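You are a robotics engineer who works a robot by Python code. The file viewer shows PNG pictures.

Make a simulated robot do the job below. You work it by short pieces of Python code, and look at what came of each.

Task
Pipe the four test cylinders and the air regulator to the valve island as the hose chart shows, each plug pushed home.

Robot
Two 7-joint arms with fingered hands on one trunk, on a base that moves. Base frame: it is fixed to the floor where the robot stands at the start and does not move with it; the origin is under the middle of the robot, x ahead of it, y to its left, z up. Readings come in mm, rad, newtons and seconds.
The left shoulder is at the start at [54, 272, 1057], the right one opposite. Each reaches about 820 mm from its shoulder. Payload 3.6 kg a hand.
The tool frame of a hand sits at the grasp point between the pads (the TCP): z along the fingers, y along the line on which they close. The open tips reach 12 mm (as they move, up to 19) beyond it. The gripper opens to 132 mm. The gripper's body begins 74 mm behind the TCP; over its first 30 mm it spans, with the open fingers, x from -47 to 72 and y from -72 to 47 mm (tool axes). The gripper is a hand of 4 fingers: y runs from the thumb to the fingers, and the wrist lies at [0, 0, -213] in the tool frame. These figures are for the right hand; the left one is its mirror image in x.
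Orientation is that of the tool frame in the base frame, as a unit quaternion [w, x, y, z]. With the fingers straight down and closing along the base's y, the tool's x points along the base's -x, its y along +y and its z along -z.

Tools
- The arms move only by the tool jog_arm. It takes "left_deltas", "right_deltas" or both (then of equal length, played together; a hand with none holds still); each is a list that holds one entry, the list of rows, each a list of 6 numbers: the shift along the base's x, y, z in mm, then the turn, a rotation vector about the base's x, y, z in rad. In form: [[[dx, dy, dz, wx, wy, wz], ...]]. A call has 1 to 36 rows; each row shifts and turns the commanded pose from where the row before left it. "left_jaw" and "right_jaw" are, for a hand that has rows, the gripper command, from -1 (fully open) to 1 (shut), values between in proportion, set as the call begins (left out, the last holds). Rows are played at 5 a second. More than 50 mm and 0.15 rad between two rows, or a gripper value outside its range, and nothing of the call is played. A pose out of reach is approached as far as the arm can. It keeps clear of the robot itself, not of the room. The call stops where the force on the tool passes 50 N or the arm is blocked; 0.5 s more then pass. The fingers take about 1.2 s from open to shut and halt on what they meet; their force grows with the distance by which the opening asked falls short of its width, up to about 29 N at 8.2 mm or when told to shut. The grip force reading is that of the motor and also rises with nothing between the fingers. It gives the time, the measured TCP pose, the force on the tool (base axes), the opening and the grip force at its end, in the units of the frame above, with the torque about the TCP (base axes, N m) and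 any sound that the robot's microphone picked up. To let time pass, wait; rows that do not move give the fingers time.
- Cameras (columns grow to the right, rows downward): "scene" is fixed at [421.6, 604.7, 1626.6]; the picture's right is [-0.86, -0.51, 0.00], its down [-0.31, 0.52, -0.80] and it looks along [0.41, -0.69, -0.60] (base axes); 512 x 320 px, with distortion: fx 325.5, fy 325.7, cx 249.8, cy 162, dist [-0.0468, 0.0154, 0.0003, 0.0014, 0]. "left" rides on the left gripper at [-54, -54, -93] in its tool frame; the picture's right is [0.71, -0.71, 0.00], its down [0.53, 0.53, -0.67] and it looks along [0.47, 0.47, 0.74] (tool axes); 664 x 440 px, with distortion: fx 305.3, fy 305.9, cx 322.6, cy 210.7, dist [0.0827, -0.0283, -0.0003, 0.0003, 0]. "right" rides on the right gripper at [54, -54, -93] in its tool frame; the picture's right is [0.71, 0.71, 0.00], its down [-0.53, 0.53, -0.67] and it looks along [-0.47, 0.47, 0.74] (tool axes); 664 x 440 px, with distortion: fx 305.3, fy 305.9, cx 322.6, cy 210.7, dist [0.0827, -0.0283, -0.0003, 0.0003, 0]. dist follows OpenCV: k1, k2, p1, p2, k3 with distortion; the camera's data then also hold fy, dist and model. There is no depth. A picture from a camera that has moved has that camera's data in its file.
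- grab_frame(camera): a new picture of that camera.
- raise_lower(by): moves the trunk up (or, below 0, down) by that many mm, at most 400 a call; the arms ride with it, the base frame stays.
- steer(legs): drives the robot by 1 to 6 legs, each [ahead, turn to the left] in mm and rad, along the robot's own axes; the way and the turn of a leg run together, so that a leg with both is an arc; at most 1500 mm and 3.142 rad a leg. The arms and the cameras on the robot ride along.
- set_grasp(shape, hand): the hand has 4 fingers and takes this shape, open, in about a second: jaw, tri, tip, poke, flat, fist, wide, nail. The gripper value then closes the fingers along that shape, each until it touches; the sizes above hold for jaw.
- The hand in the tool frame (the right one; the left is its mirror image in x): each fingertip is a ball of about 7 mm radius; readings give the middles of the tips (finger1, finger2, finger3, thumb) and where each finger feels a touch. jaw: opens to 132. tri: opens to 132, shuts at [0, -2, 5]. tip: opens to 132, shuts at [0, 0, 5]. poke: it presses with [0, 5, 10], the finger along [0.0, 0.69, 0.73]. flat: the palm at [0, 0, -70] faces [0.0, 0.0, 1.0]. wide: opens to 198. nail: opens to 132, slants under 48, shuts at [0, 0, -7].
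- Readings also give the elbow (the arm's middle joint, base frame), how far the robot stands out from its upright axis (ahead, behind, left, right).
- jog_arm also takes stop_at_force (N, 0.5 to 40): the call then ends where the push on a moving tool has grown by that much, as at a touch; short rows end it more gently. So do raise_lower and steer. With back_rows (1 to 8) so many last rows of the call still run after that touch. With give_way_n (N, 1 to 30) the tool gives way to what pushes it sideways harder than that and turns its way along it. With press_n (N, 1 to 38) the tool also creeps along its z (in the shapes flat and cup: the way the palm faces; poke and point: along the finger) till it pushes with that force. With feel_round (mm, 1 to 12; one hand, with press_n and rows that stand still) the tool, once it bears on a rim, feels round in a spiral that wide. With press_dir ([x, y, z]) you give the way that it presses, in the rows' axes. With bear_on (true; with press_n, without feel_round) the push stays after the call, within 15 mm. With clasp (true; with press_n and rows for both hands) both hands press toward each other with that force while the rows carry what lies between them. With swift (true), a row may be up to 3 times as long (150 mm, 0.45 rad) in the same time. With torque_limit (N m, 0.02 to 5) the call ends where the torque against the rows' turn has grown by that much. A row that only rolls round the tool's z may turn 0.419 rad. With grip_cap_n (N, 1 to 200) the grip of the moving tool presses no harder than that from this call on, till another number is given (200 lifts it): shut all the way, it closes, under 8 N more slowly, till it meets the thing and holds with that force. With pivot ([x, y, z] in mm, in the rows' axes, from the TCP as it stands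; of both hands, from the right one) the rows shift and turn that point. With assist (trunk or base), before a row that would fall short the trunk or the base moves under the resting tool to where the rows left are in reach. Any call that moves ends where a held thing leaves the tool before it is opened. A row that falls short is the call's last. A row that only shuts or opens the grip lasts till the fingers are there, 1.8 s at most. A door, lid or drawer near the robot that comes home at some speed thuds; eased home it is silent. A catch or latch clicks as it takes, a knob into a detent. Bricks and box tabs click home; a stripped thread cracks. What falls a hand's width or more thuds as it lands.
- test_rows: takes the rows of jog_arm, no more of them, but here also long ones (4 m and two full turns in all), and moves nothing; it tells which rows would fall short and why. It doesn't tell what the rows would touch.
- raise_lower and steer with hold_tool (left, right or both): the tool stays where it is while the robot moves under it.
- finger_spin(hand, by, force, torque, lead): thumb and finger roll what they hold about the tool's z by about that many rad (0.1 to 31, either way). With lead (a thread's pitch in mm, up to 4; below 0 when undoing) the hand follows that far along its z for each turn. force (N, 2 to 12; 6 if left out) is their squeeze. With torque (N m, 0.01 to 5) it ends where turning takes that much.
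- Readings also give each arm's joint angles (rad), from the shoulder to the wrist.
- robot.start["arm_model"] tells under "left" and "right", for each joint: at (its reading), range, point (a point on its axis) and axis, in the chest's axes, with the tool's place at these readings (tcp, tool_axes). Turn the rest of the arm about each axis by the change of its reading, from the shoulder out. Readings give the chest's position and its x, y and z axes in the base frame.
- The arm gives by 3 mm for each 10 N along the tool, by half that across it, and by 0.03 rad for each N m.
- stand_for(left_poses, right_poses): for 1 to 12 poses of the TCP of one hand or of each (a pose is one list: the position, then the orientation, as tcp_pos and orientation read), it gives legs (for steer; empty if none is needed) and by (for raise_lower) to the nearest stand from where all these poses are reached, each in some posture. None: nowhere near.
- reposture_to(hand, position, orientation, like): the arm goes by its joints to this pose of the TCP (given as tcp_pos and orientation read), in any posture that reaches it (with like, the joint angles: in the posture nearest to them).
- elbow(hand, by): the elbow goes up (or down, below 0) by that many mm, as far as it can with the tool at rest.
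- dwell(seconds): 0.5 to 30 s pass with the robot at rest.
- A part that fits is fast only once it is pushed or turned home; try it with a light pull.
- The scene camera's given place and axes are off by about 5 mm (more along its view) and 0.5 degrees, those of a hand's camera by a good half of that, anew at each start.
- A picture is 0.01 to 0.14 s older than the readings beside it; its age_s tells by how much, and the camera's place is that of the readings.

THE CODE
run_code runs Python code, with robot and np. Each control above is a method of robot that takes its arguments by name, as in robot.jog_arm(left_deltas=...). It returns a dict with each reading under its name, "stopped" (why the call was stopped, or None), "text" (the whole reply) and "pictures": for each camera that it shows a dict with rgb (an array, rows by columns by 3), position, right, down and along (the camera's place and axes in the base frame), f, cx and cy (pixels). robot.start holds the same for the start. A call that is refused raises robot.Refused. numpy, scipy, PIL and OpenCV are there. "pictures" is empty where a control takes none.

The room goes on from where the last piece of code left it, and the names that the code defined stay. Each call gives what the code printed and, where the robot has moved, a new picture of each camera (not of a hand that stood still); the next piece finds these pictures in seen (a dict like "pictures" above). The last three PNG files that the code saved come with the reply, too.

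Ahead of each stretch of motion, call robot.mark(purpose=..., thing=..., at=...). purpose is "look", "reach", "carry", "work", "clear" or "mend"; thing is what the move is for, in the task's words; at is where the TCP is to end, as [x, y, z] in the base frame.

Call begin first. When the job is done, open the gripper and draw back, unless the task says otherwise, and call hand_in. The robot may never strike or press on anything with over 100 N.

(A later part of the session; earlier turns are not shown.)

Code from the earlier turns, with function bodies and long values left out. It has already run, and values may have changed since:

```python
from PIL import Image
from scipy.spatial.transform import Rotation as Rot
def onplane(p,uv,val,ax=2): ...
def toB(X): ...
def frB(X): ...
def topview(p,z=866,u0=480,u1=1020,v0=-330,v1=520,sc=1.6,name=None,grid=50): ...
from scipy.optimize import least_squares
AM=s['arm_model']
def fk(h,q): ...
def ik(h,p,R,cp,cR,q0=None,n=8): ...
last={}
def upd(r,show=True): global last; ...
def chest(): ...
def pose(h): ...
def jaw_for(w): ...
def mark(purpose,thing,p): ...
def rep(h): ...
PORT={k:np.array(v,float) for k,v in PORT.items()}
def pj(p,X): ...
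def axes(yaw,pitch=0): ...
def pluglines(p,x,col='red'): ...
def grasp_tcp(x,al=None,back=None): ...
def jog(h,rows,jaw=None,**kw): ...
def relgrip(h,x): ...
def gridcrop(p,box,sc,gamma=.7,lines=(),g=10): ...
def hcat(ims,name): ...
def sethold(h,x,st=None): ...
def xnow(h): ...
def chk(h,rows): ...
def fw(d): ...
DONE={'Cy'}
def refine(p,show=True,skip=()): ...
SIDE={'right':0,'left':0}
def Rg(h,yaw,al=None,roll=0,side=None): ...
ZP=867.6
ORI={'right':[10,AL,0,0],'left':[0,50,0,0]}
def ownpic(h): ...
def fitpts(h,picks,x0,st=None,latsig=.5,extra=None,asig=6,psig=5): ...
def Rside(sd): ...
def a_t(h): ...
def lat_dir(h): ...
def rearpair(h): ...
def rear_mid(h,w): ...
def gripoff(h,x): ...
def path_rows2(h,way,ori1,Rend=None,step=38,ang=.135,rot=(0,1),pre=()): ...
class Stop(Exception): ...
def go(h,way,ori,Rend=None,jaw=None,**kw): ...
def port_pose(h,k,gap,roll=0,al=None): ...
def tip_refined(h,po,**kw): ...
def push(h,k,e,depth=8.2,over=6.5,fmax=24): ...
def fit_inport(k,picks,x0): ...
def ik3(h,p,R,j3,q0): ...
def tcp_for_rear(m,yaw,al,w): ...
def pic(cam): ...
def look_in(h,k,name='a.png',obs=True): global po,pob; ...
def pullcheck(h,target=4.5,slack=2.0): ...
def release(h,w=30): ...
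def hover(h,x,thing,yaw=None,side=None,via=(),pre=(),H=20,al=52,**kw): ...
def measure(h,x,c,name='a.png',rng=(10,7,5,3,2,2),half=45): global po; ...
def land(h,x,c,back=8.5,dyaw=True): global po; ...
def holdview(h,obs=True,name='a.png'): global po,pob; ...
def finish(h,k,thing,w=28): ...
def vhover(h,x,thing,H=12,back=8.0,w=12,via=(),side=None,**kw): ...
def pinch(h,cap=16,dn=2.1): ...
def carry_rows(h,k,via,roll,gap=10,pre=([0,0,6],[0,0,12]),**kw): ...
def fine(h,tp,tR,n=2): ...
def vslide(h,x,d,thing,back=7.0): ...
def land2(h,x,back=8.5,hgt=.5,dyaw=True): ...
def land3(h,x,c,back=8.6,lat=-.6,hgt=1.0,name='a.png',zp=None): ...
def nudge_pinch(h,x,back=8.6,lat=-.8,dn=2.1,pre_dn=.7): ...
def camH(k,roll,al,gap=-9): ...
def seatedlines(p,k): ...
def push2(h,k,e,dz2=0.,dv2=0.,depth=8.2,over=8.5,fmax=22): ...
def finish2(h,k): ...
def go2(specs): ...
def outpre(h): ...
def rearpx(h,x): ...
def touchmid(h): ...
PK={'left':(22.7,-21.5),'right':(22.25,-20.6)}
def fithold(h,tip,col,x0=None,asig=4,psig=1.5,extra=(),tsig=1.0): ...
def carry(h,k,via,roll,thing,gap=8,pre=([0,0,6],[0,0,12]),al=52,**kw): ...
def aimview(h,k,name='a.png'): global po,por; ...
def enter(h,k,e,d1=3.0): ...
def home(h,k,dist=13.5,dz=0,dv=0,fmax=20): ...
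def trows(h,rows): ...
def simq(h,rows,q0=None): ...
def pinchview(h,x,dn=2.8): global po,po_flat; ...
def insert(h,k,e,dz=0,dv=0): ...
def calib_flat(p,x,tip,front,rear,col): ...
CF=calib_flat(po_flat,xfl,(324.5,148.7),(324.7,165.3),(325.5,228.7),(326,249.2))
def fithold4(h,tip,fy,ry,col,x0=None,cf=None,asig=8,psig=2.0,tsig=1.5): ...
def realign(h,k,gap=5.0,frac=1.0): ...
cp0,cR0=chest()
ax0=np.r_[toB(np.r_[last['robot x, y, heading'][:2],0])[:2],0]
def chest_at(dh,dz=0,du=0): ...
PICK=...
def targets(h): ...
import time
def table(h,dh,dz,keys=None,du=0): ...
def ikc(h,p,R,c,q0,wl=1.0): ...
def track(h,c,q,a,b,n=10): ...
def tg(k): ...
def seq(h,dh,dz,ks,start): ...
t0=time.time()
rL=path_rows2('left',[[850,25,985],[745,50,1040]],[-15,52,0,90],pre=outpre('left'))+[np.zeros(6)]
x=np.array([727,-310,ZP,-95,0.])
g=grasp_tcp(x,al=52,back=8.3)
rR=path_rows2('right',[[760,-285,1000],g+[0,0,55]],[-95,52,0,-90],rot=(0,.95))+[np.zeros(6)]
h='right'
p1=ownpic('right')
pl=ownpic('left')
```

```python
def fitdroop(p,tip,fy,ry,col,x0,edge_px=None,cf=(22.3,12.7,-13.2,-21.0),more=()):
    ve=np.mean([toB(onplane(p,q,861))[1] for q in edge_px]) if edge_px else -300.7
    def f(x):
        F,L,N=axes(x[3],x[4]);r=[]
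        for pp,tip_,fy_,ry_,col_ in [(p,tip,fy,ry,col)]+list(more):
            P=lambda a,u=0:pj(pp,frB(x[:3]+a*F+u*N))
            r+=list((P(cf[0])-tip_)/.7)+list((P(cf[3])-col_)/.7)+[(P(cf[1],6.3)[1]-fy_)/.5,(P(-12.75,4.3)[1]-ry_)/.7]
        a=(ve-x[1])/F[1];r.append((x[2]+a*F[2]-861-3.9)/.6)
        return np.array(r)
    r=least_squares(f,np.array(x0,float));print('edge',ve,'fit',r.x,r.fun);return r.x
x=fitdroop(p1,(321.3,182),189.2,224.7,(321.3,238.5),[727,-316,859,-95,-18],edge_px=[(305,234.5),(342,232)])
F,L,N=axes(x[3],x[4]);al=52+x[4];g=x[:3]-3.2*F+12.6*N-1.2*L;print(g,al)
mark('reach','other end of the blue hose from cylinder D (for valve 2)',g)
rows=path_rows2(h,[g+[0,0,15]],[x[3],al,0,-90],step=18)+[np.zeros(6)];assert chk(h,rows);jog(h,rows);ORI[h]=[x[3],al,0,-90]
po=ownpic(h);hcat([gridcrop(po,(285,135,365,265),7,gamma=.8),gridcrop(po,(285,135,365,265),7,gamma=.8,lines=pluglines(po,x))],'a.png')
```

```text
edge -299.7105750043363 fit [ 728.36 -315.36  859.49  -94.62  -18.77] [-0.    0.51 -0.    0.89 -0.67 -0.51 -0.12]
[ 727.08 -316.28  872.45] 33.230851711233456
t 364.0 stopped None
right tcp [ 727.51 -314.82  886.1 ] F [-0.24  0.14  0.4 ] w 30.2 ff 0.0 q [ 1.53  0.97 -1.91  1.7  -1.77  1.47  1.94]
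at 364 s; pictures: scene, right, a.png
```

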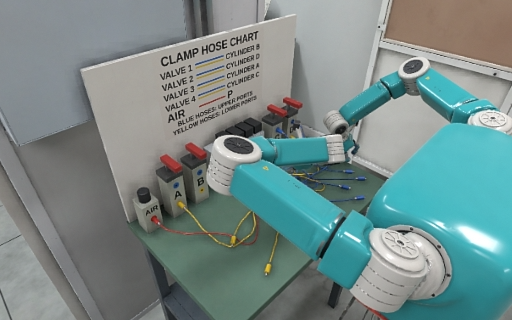

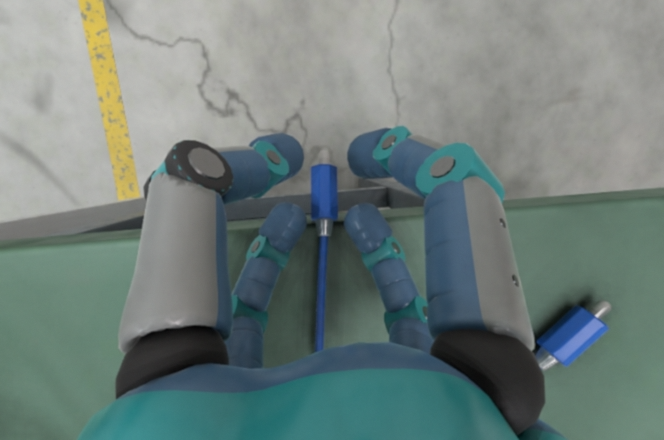

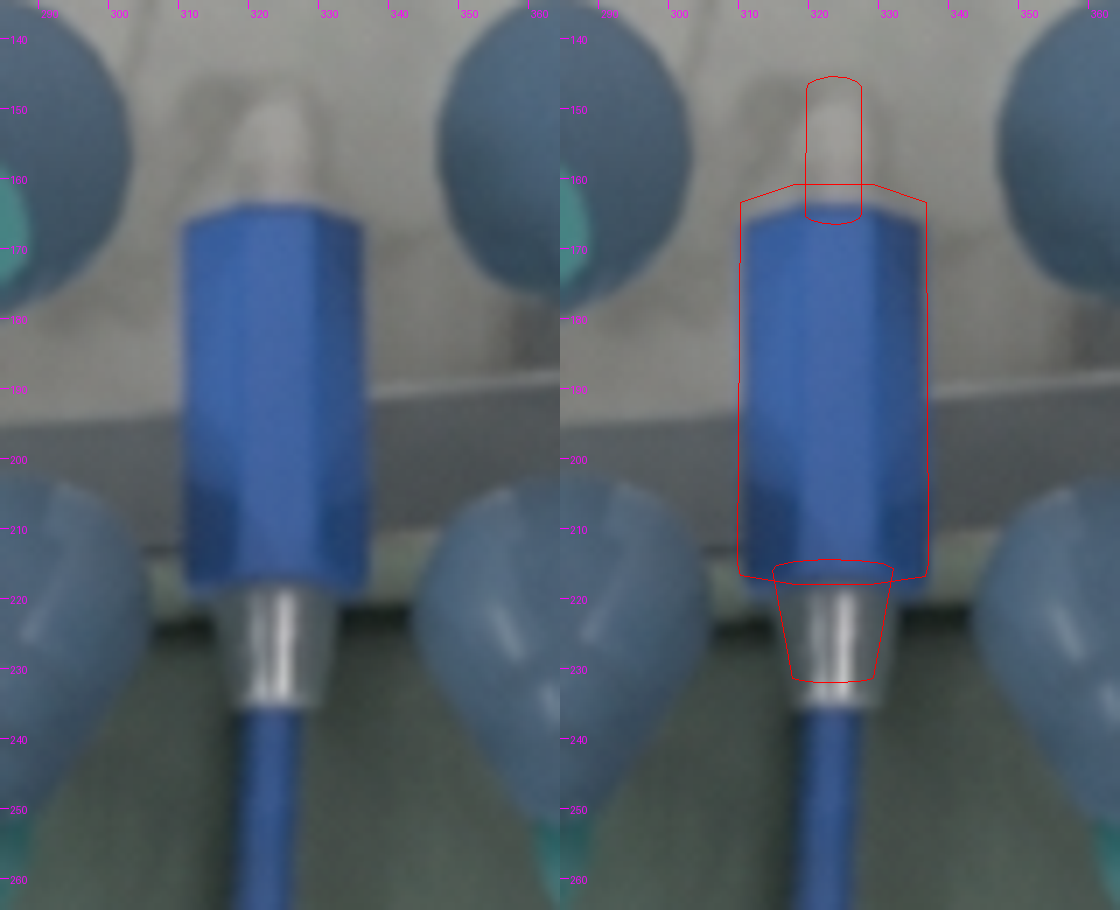

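```python
x2=fitdroop(po,(323.5,148.8),163.3,218,(323.4,235.7),x,edge_px=[(309,223.3),(340,221.6)])
F,L,N=axes(x2[3],x2[4]);g=x2[:3]-3.0*F+12.6*N-1.3*L;d=g-pose(h)[0];print(d)
x=x2
r=jog(h,[fw([d[0],d[1],d[2]*.45]),fw([0,0,d[2]*.3]),fw([0,0,d[2]*.15]),fw([0,0,d[2]*.1]),np.zeros(6)],stop_at_force=4)
po=ownpic(h);relgrip(h,x);hcat([gridcrop(po,(285,135,365,265),7,gamma=.8),gridcrop(po,(285,135,365,265),7,gamma=.8,lines=pluglines(po,x))],'a.png')
```

```text
edge -299.5886670850136 fit [ 728.5  -314.25  860.51  -94.54  -16.83] [-0.   -0.33  0.    0.18  0.55 -0.62  0.1 ]
[ -0.37  -0.1  -12.66]
t 365.6 stopped stopped in row 5 (right hand): the force on the tool changed by as much as was asked; the commanded pose now lies on the row's line, as far along as the tool got
right tcp [ 726.75 -315.85  877.7 ] F [0.51 0.03 2.9 ] w 29.6 ff 0.1 q [ 1.51  0.96 -1.92  1.68 -1.78  1.45  1.95]
   right_touch: [-, [-1.9, 26.2, 6.7], -, -]
tips rel plug (along,left,up)
 [[  9.74 -16.14  25.06]
 [ -8.03 -15.8    2.68]
 [ -9.25  12.91   2.12]
 [ 10.71  13.84  26.17]]
at 366 s; pictures: scene, right, a.png
```

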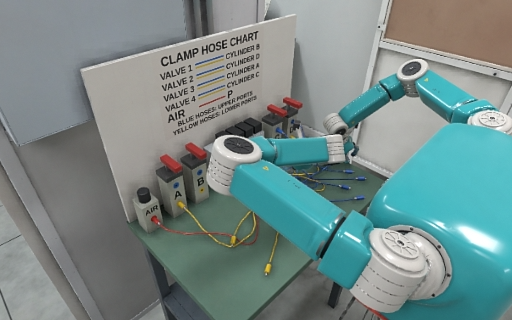

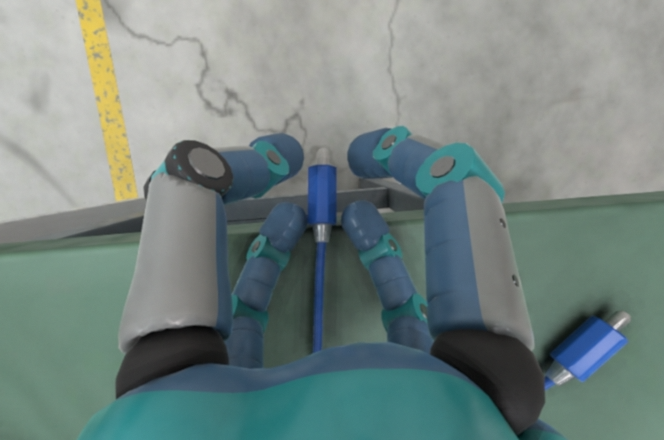

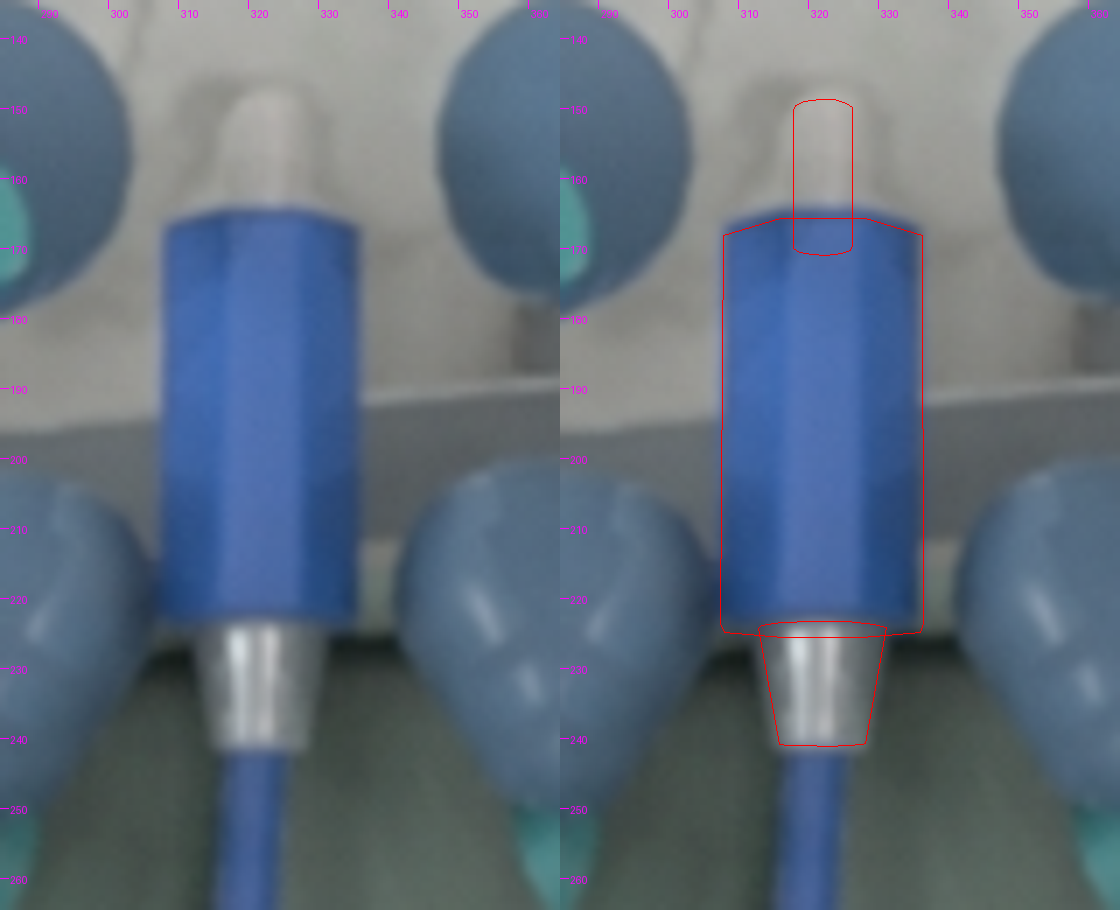

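```python
pinchview(h,x,dn=3.0)
```

```text
t 367.5 stopped None
right tcp [ 726.95 -316.21  874.1 ] F [ 1.13 -0.73  2.  ] w 8.9 ff 15.9 q [ 1.5   0.95 -1.92  1.68 -1.78  1.45  1.95]
   right_touch: [-, [-2.6, 11.4, 7.3], [-12.5, 3.5, 6.0], -]
[[5.8, 0.1, 4.2], [-0.3, 14.6, 3.6], [-15.0, -0.4, 4.0], [-0.1, -2.4, 2.9]]
at 368 s; pictures: scene, right, a.png
```

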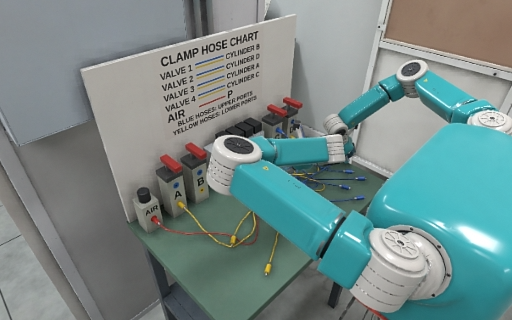

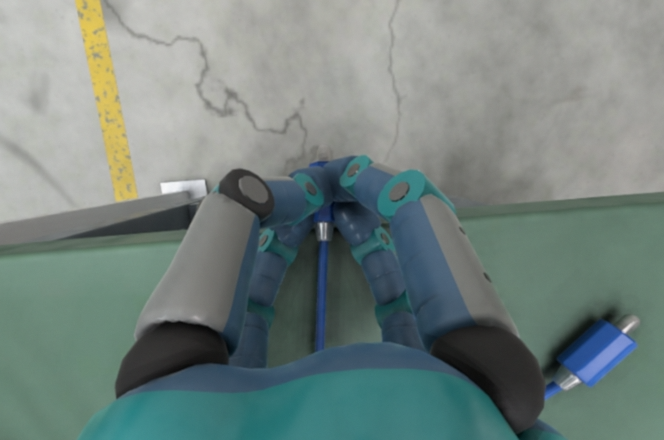

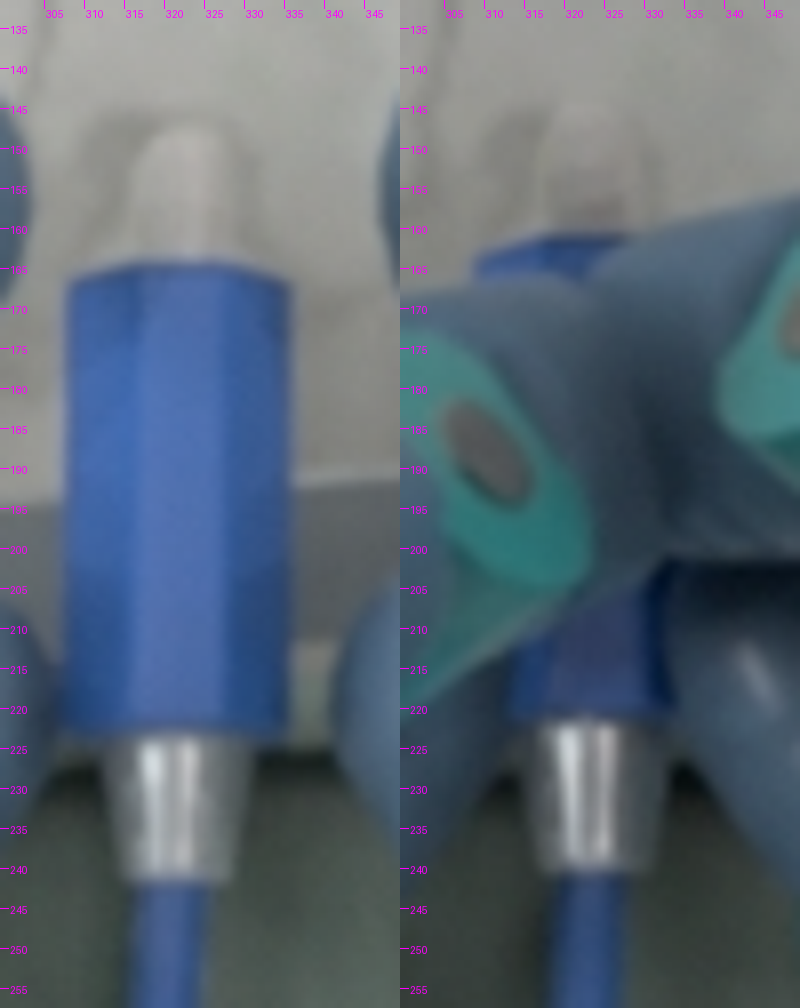

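```python
xh=fithold4(h,(323,144),160.8,221.2,(323.6,240.5),x0=x+[0,-1,0,0,0],asig=5,psig=2);sethold(h,xh)
def carry_rows2(h,k,via,roll,gap=7,pre=([0,0,6],[0,0,12]),al=52,**kw):
    tp,tR=port_pose(h,k,gap,roll=roll,al=al);ori=[0,al,roll,SIDE[h]]
    return path_rows2(h,list(via)+[tp-[24,0,-1],tp],ori,tR,pre=pre,**kw)+[np.zeros(6)],ori,tp
rR,ori,tp=carry_rows2(h,'2b',[[738,-270,945],[765,-125,1005],[815,25,990]],0,rot=(0,.8),step=30)
rL=path_rows2('left',[[715,190,1050],[700,330,1040]],[20,52,0,90]);print(len(rR),len(rL),trows(h,rR))
```

```text
from [ 728.5  -315.25  860.51  -94.54  -16.83] fit [ 727.96 -316.92  859.88  -94.04  -16.25] res [-0.    0.24 -0.02  0.34 -0.63  0.31  0.73] touch rel [-6.41 -0.91  1.09]
tip change [-0.15  1.47 -5.28]
held tip [ 4.18 -5.93 29.17] axis [ 0.45 -0.47  0.76]
22 9 right hand would fall short: row 14, 15, 16, 17, 18, 19, 20, 21 (row 14: the arm would meet the other arm; short by 5.0 mm and 0.017 rad; the last pose is in reach with the trunk moved by -150.0 mm; with assist the robot looks for a place from which the rows are in reach)
at 368 s; pictures: scene
```

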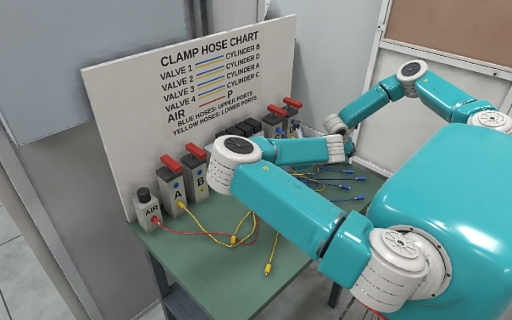

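```python
mark('carry','blue hose plug to valve 2 upper port',tp)
go2({'right':(rR,None,ori),'left':(rL,None,[20,52,0,90])})
PK['right']=(CF[0],CF[3]);PK['left']=(CF[0],CF[3])
aimview(h,'2b')
```

```text
t 372.6 stopped None
right tcp [898.7   57.62 968.3 ] F [-0.48 -0.13  0.4 ] w 8.9 ff 15.8 q [ 1.74  0.33 -1.85  1.34 -2.27  1.01  1.02]
left tcp [ 700.78  330.51 1040.6 ] F [ 0.56 -0.16 -0.3 ] w 25.5 ff 0.0 q [ 2.12  0.96 -2.23  2.51  0.75 -1.4  -1.44]
   right_touch: [-, [-4.2, 12.8, 6.4], [-13.9, 2.7, 6.0], -]
refined by ['1y', '1b', '3b'] [0.06 0.   0.06] [-0.06 -1.29 -0.33]
cam shift [1.24 0.05 0.51]
expected tip px [323.   144.12] collar px [323.59 240.67] [[5.8, 0.1, 4.2], [-0.3, 14.6, 3.6], [-15.0, -0.4, 4.0], [-0.1, -2.4, 2.9]]
at 373 s; pictures: scene, right, left, a.png
```

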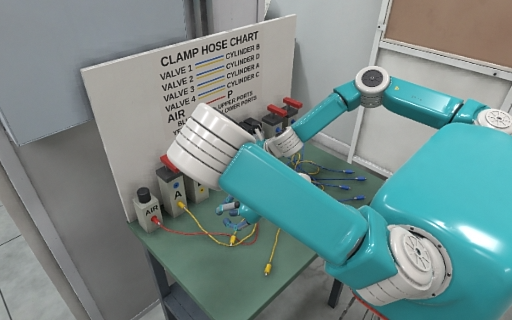

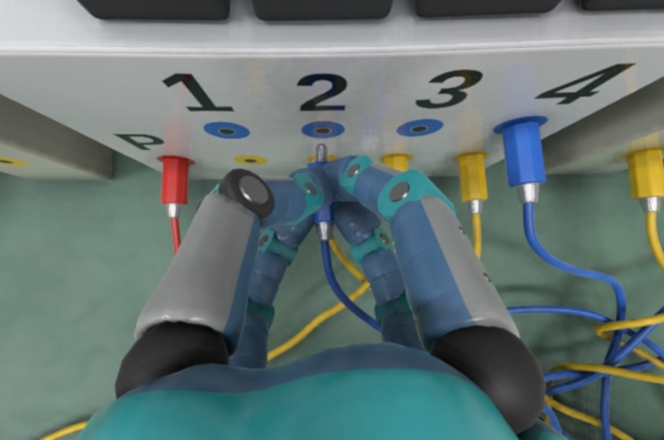

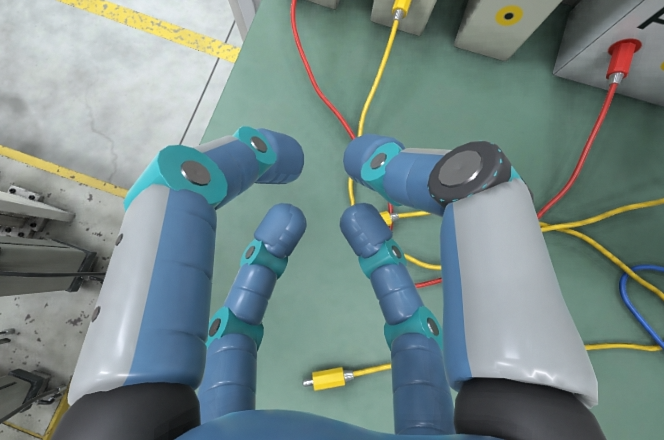

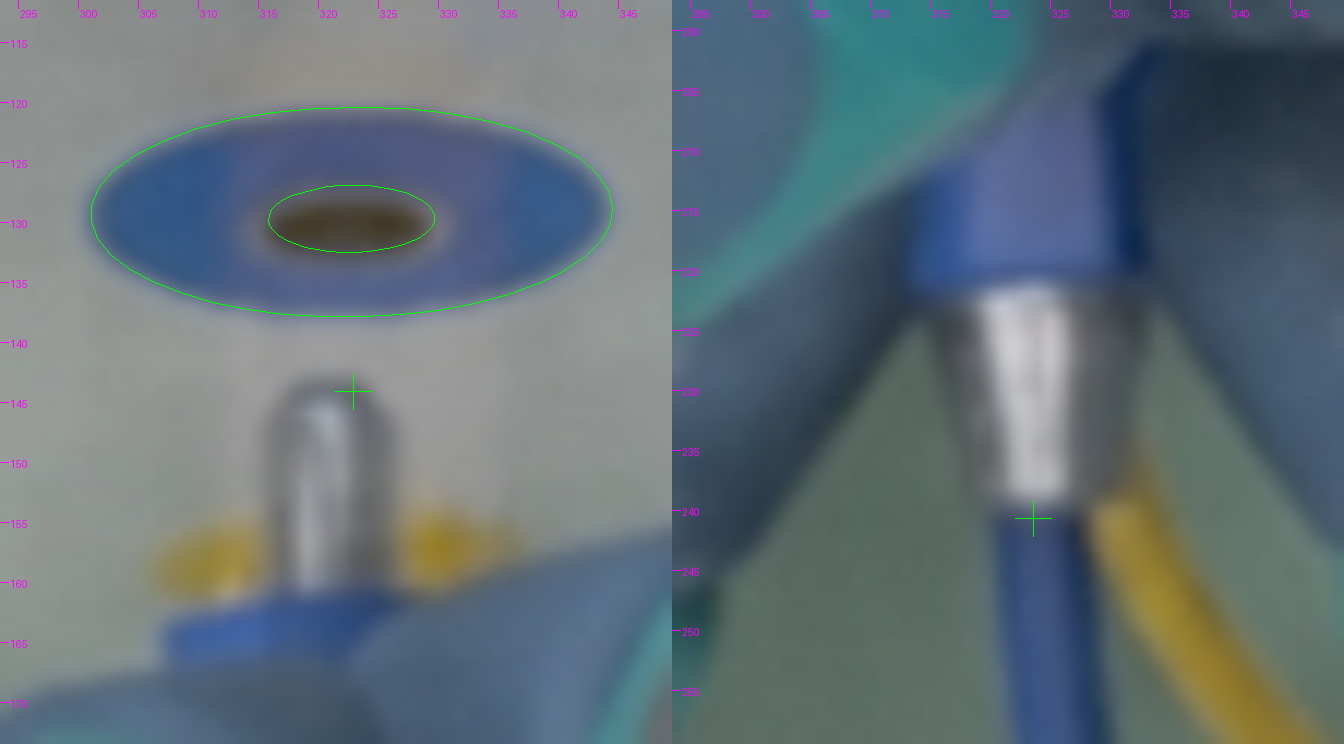

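```python
xh=fithold4(h,(321,142.6),161,221.3,(324.3,239.7),asig=5,psig=1.2);sethold(h,xh)
e=PORT['2b']-tip_refined(h,po);print(e,xnow(h))
```

```text
from [903.25  58.66 954.81  -0.15  -0.22] fit [903.61  58.94 954.28   1.45   3.26] res [ 0.03  0.44  0.02  0.42 -1.22  0.73  0.95] touch rel [-7.87 -0.1   1.43]
tip change [0.32 0.9  0.82]
held tip [ 4.12 -7.15 28.87] axis [ 0.46 -0.52  0.72]
refined by ['1y', '1b', '3b'] [0.06 0.   0.06] [-0.06 -1.29 -0.33]
[ 6.54 -0.87 -0.5 ] [903.61  58.94 954.28   1.45   3.26]
at 373 s; pictures: none, as the robot has not moved
```

```python
print(insert(h,'2b',np.array([6.5,-.8,-.3]),dz=1.2,dv=.5))
```

```text
t 374.0 stopped None
right tcp [909.04  55.72 967.3 ] F [-2.99  0.34 -0.5 ] w 8.9 ff 15.9 q [ 1.73  0.32 -1.85  1.3  -2.26  0.99  0.99]
   right_touch: [-, [-4.1, 11.5, 7.6], [-13.4, 3.3, 6.8], -]
tip-port [ 2.39 -1.05 -1.14]
t 375.4 stopped stopped in row 5 (right hand): the held thing left the tool; the commanded pose is now the measured one
right tcp [912.54  56.96 967.9 ] F [-0.14 -0.24 -0.9 ] w 8.9 ff 15.7 q [ 1.72  0.31 -1.84  1.26 -2.24  0.98  0.95]
   right_touch: [-, [-5.1, 11.6, 7.6], [-12.5, 3.1, 6.4], -]
tip-port [ 5.79  0.1  -0.75] [[5.8, 0.1, 4.2], [-0.3, 13.6, 4.0], [-15.0, -0.4, 4.0], [-0.1, -2.4, 2.9]]
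refined by ['1b', '3b'] [ 0.09 -0.02  0.04] [-0.07 -1.2   0.41]
cam shift [ 1.24  0.06 -0.26]
expected tip px [321.01 142.82] collar px [324.31 239.91] [[5.8, 0.1, 4.2], [-0.3, 13.6, 4.0], [-15.0, -0.4, 4.0], [-0.1, -2.4, 2.9]]
False
at 375 s; pictures: scene, right, a.png
```

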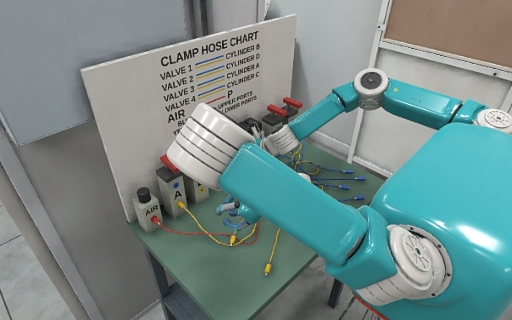

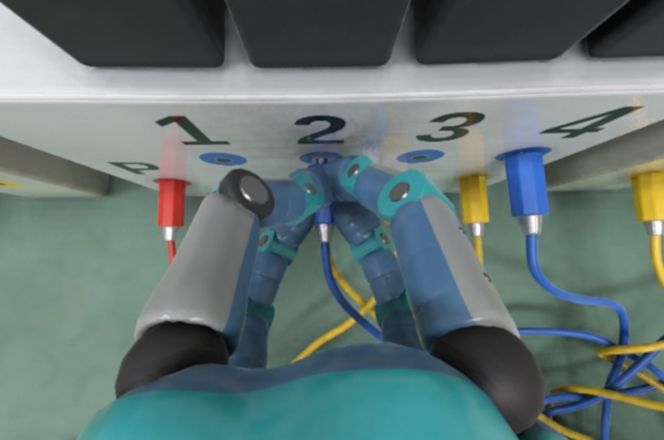

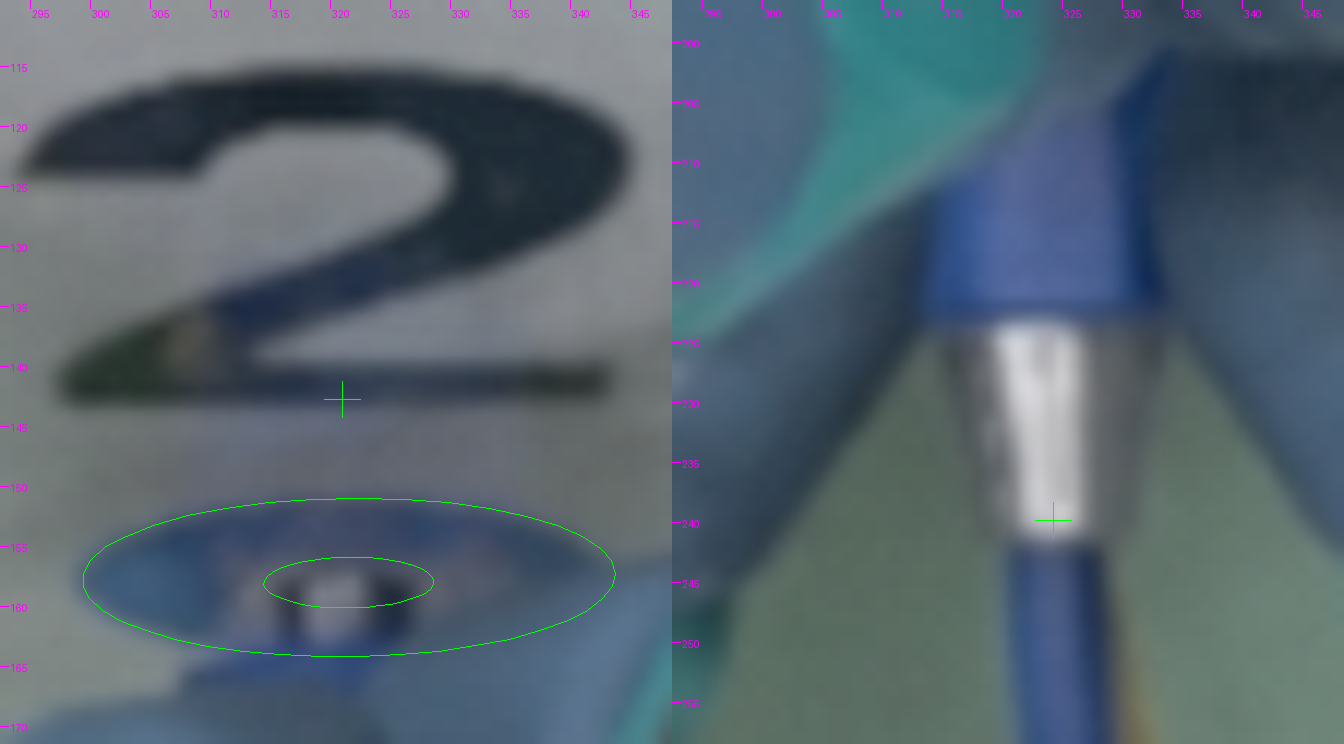

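```python
r=home(h,'2b',dist=9.5,dz=.3)
if 'snap' in r['text']:finish2(h,'2b')
aimview(h,'2b')
```

```text
t 376.6 stopped None
right tcp [917.29  58.53 966.8 ] F [-12.45  -2.59   0.6 ] w 9.0 ff 15.8 q [ 1.71  0.3  -1.83  1.22 -2.22  0.96  0.92]
   right_touch: [-, [-2.5, 12.6, 6.8], [-12.3, 3.1, 5.5], -]
   heard: snap
tip-port [10.46  1.78 -2.02] [[5.8, 0.1, 4.2], [0.1, 14.4, 4.3], [-15.0, -0.4, 4.0], [-0.1, -2.4, 2.9]]
t 377.9 stopped stopped in row 5 (right hand): the held thing left the tool; the commanded pose is now the measured one
right tcp [915.58  54.87 968.5 ] F [ 1.75 -0.36  0.1 ] w 8.8 ff 16.4 q [ 1.72  0.31 -1.84  1.25 -2.24  0.98  0.95]
   right_touch: [-, [-3.8, 11.8, 7.2], [-13.2, 3.4, 7.8], -]
PULL 1.751907961437884 moved [-1.72 -3.66  1.7 ]
t 379.0 stopped None
right tcp [915.27  54.48 968.8 ] F [4.84 2.43 0.1 ] w 8.2 ff 15.9 q [ 1.72  0.31 -1.84  1.26 -2.25  0.98  0.95]
   right_touch: [-, [-3.9, 11.5, 6.0], [-13.2, 3.0, 7.0], -]
PULL 4.838947147932879 moved [-0.31 -0.39  0.3 ]
refined by ['1b'] [ 0.09 -0.12  0.01] [-0.96 -0.73 -0.28]
cam shift [0.7  0.95 0.38]
expected tip px [321.01 142.82] collar px [324.31 239.91] [[5.8, 0.1, 4.2], [-0.2, 12.5, 4.0], [-15.0, -0.4, 4.0], [-0.1, -2.4, 2.9]]
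at 379 s; pictures: scene, a.png
```

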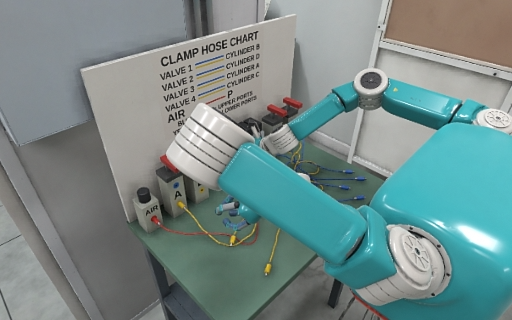

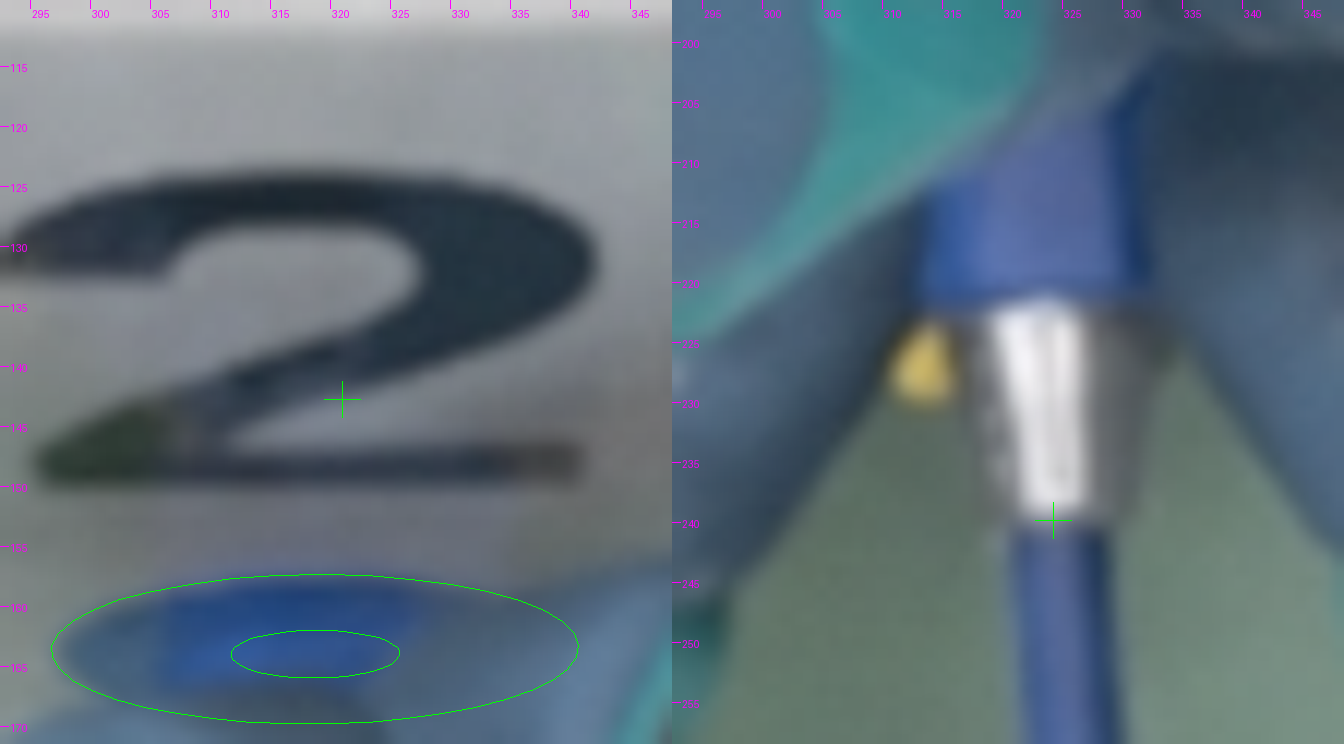

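```python
print(DONE)
mark('clear','blue hose plug in valve 2',[740,-300,1020])
go(h,[[835,30,1020],[765,-130,1035],[740,-300,1020]],[-10,45,0,-90],pre=outpre(h),jaw=jaw_for(26))
print(last['right_elbow'],last['stands out'])
```

```text
{'Ay', '2y', 'Db', '3y', '2b', 'Cb', 'AIR', '4y', 'P', '4b', 'Cy', 'Dy'}
18 rows
t 384.3 stopped None
right tcp [ 738.13 -299.89 1019.2 ] F [ 0.75 -0.11 -0.9 ] w 25.7 ff 0.2 q [ 1.82  1.57 -2.08  2.36 -2.5   0.97  0.95]
err [-1.87  0.11 -0.8 ] [ 0.24 -0.01  0.11]
[300.5, -573.6, 1311.2] [490.0, 259.0, 478.0, 624.0]
at 384 s; pictures: scene, right
```

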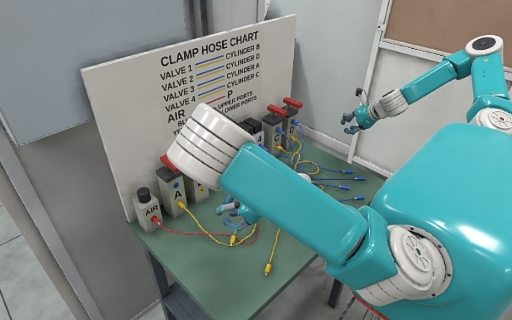

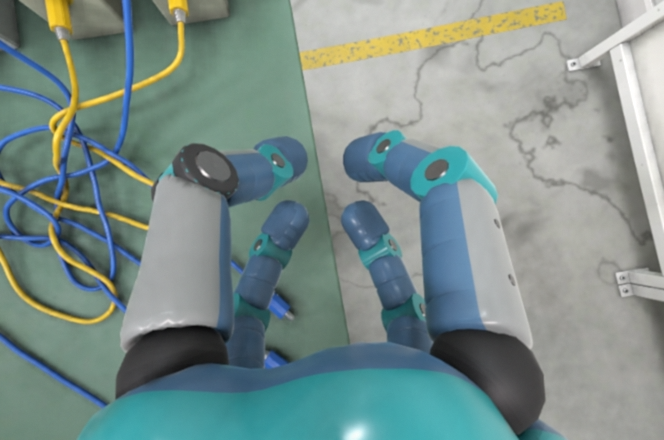

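```python
pr=ownpic('right')
for q in((575,65),(625,285)):print(toB(onplane(pr,q,0)))
gridcrop(pr,(0,0,200,400),4,gamma=.8,g=20).save('a.png')
ps=pic('scene');gridcrop(ps,(280,130,380,215),14).save('b.png')
```

```text
[ 1161.27 -1303.32     0.  ]
[  356.99 -1303.29     0.  ]
at 384 s; pictures: a.png, b.png
```

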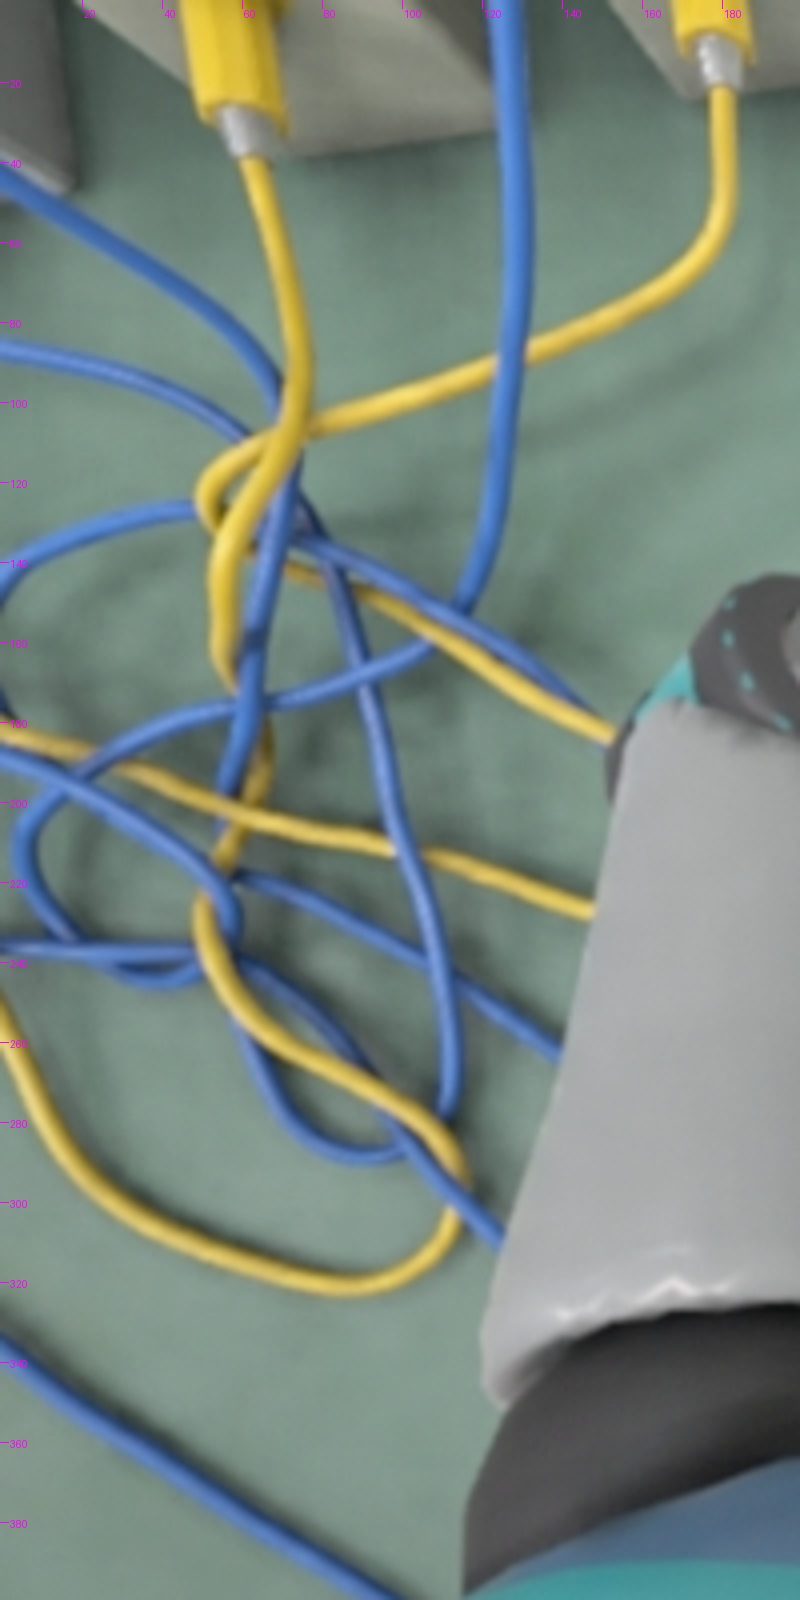

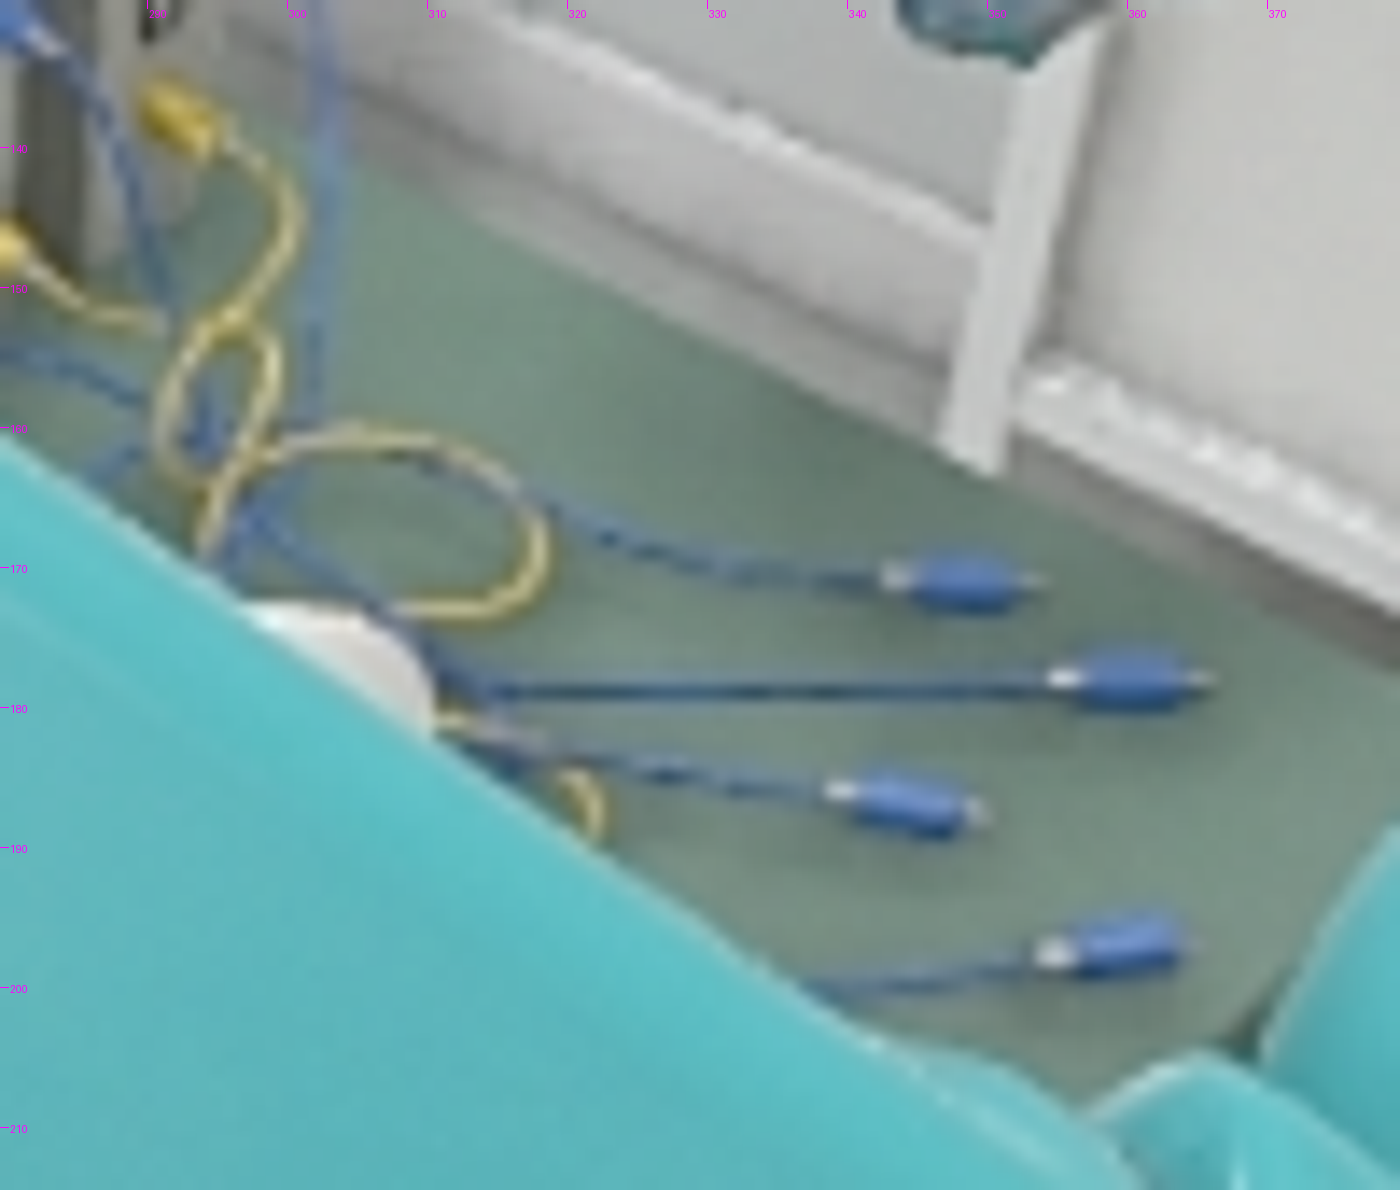

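```python
mark('reach','last yellow hose (turn the base to reach it)',[772,81,1040])
r=upd(robot.steer(legs=[[0,-0.524]]));rep('left');rep('right')
for k in('robot x, y, heading','chest position','stands out','left_elbow'):print(k,last[k])
print([l for l in r['text'].split('\n') if any(w in l for w in('bump','stop','heard'))])
ORI['left'][0]-=30;ORI['right'][0]-=30
pl=ownpic('left');plr=refine(pl);print(toB(plr['position'])-toB(pl['position']))
Image.fromarray(pl['rgb']).resize((1328,880),Image.BICUBIC).save('a.png')
ps=pic('scene');topview(ps,z=866,u0=530,u1=950,v0=-350,v1=490,sc=1.8,name='b.png')
```

```text
t 386.5 stopped None
left tcp [ 781.15  101.57 1039.6 ] F [ 0.73 -0.43 -0.6 ] w 25.5 ff 0.1 q [ 2.11  0.96 -2.23  2.51  0.75 -1.4  -1.44]
right tcp [ 498.86 -462.37 1018.9 ] F [-0.26 -0.17 -0.2 ] w 25.7 ff 0.0 q [ 1.82  1.57 -2.08  2.36 -2.5   0.97  0.95]
robot x, y, heading [293.6, 18.8, -0.78]
chest position [298.2, 11.6, 1187.8]
stands out [490.0, 258.0, 477.0, 625.0]
left_elbow [774.6, 106.2, 1381.9]
[]
refined by ['By', '1y', '1b'] [0.   0.1  0.12] [ 0.05 -0.18  0.72]
[ 0.29 -0.11 -0.68]
at 386 s; pictures: scene, right, left, a.png, b.png
```

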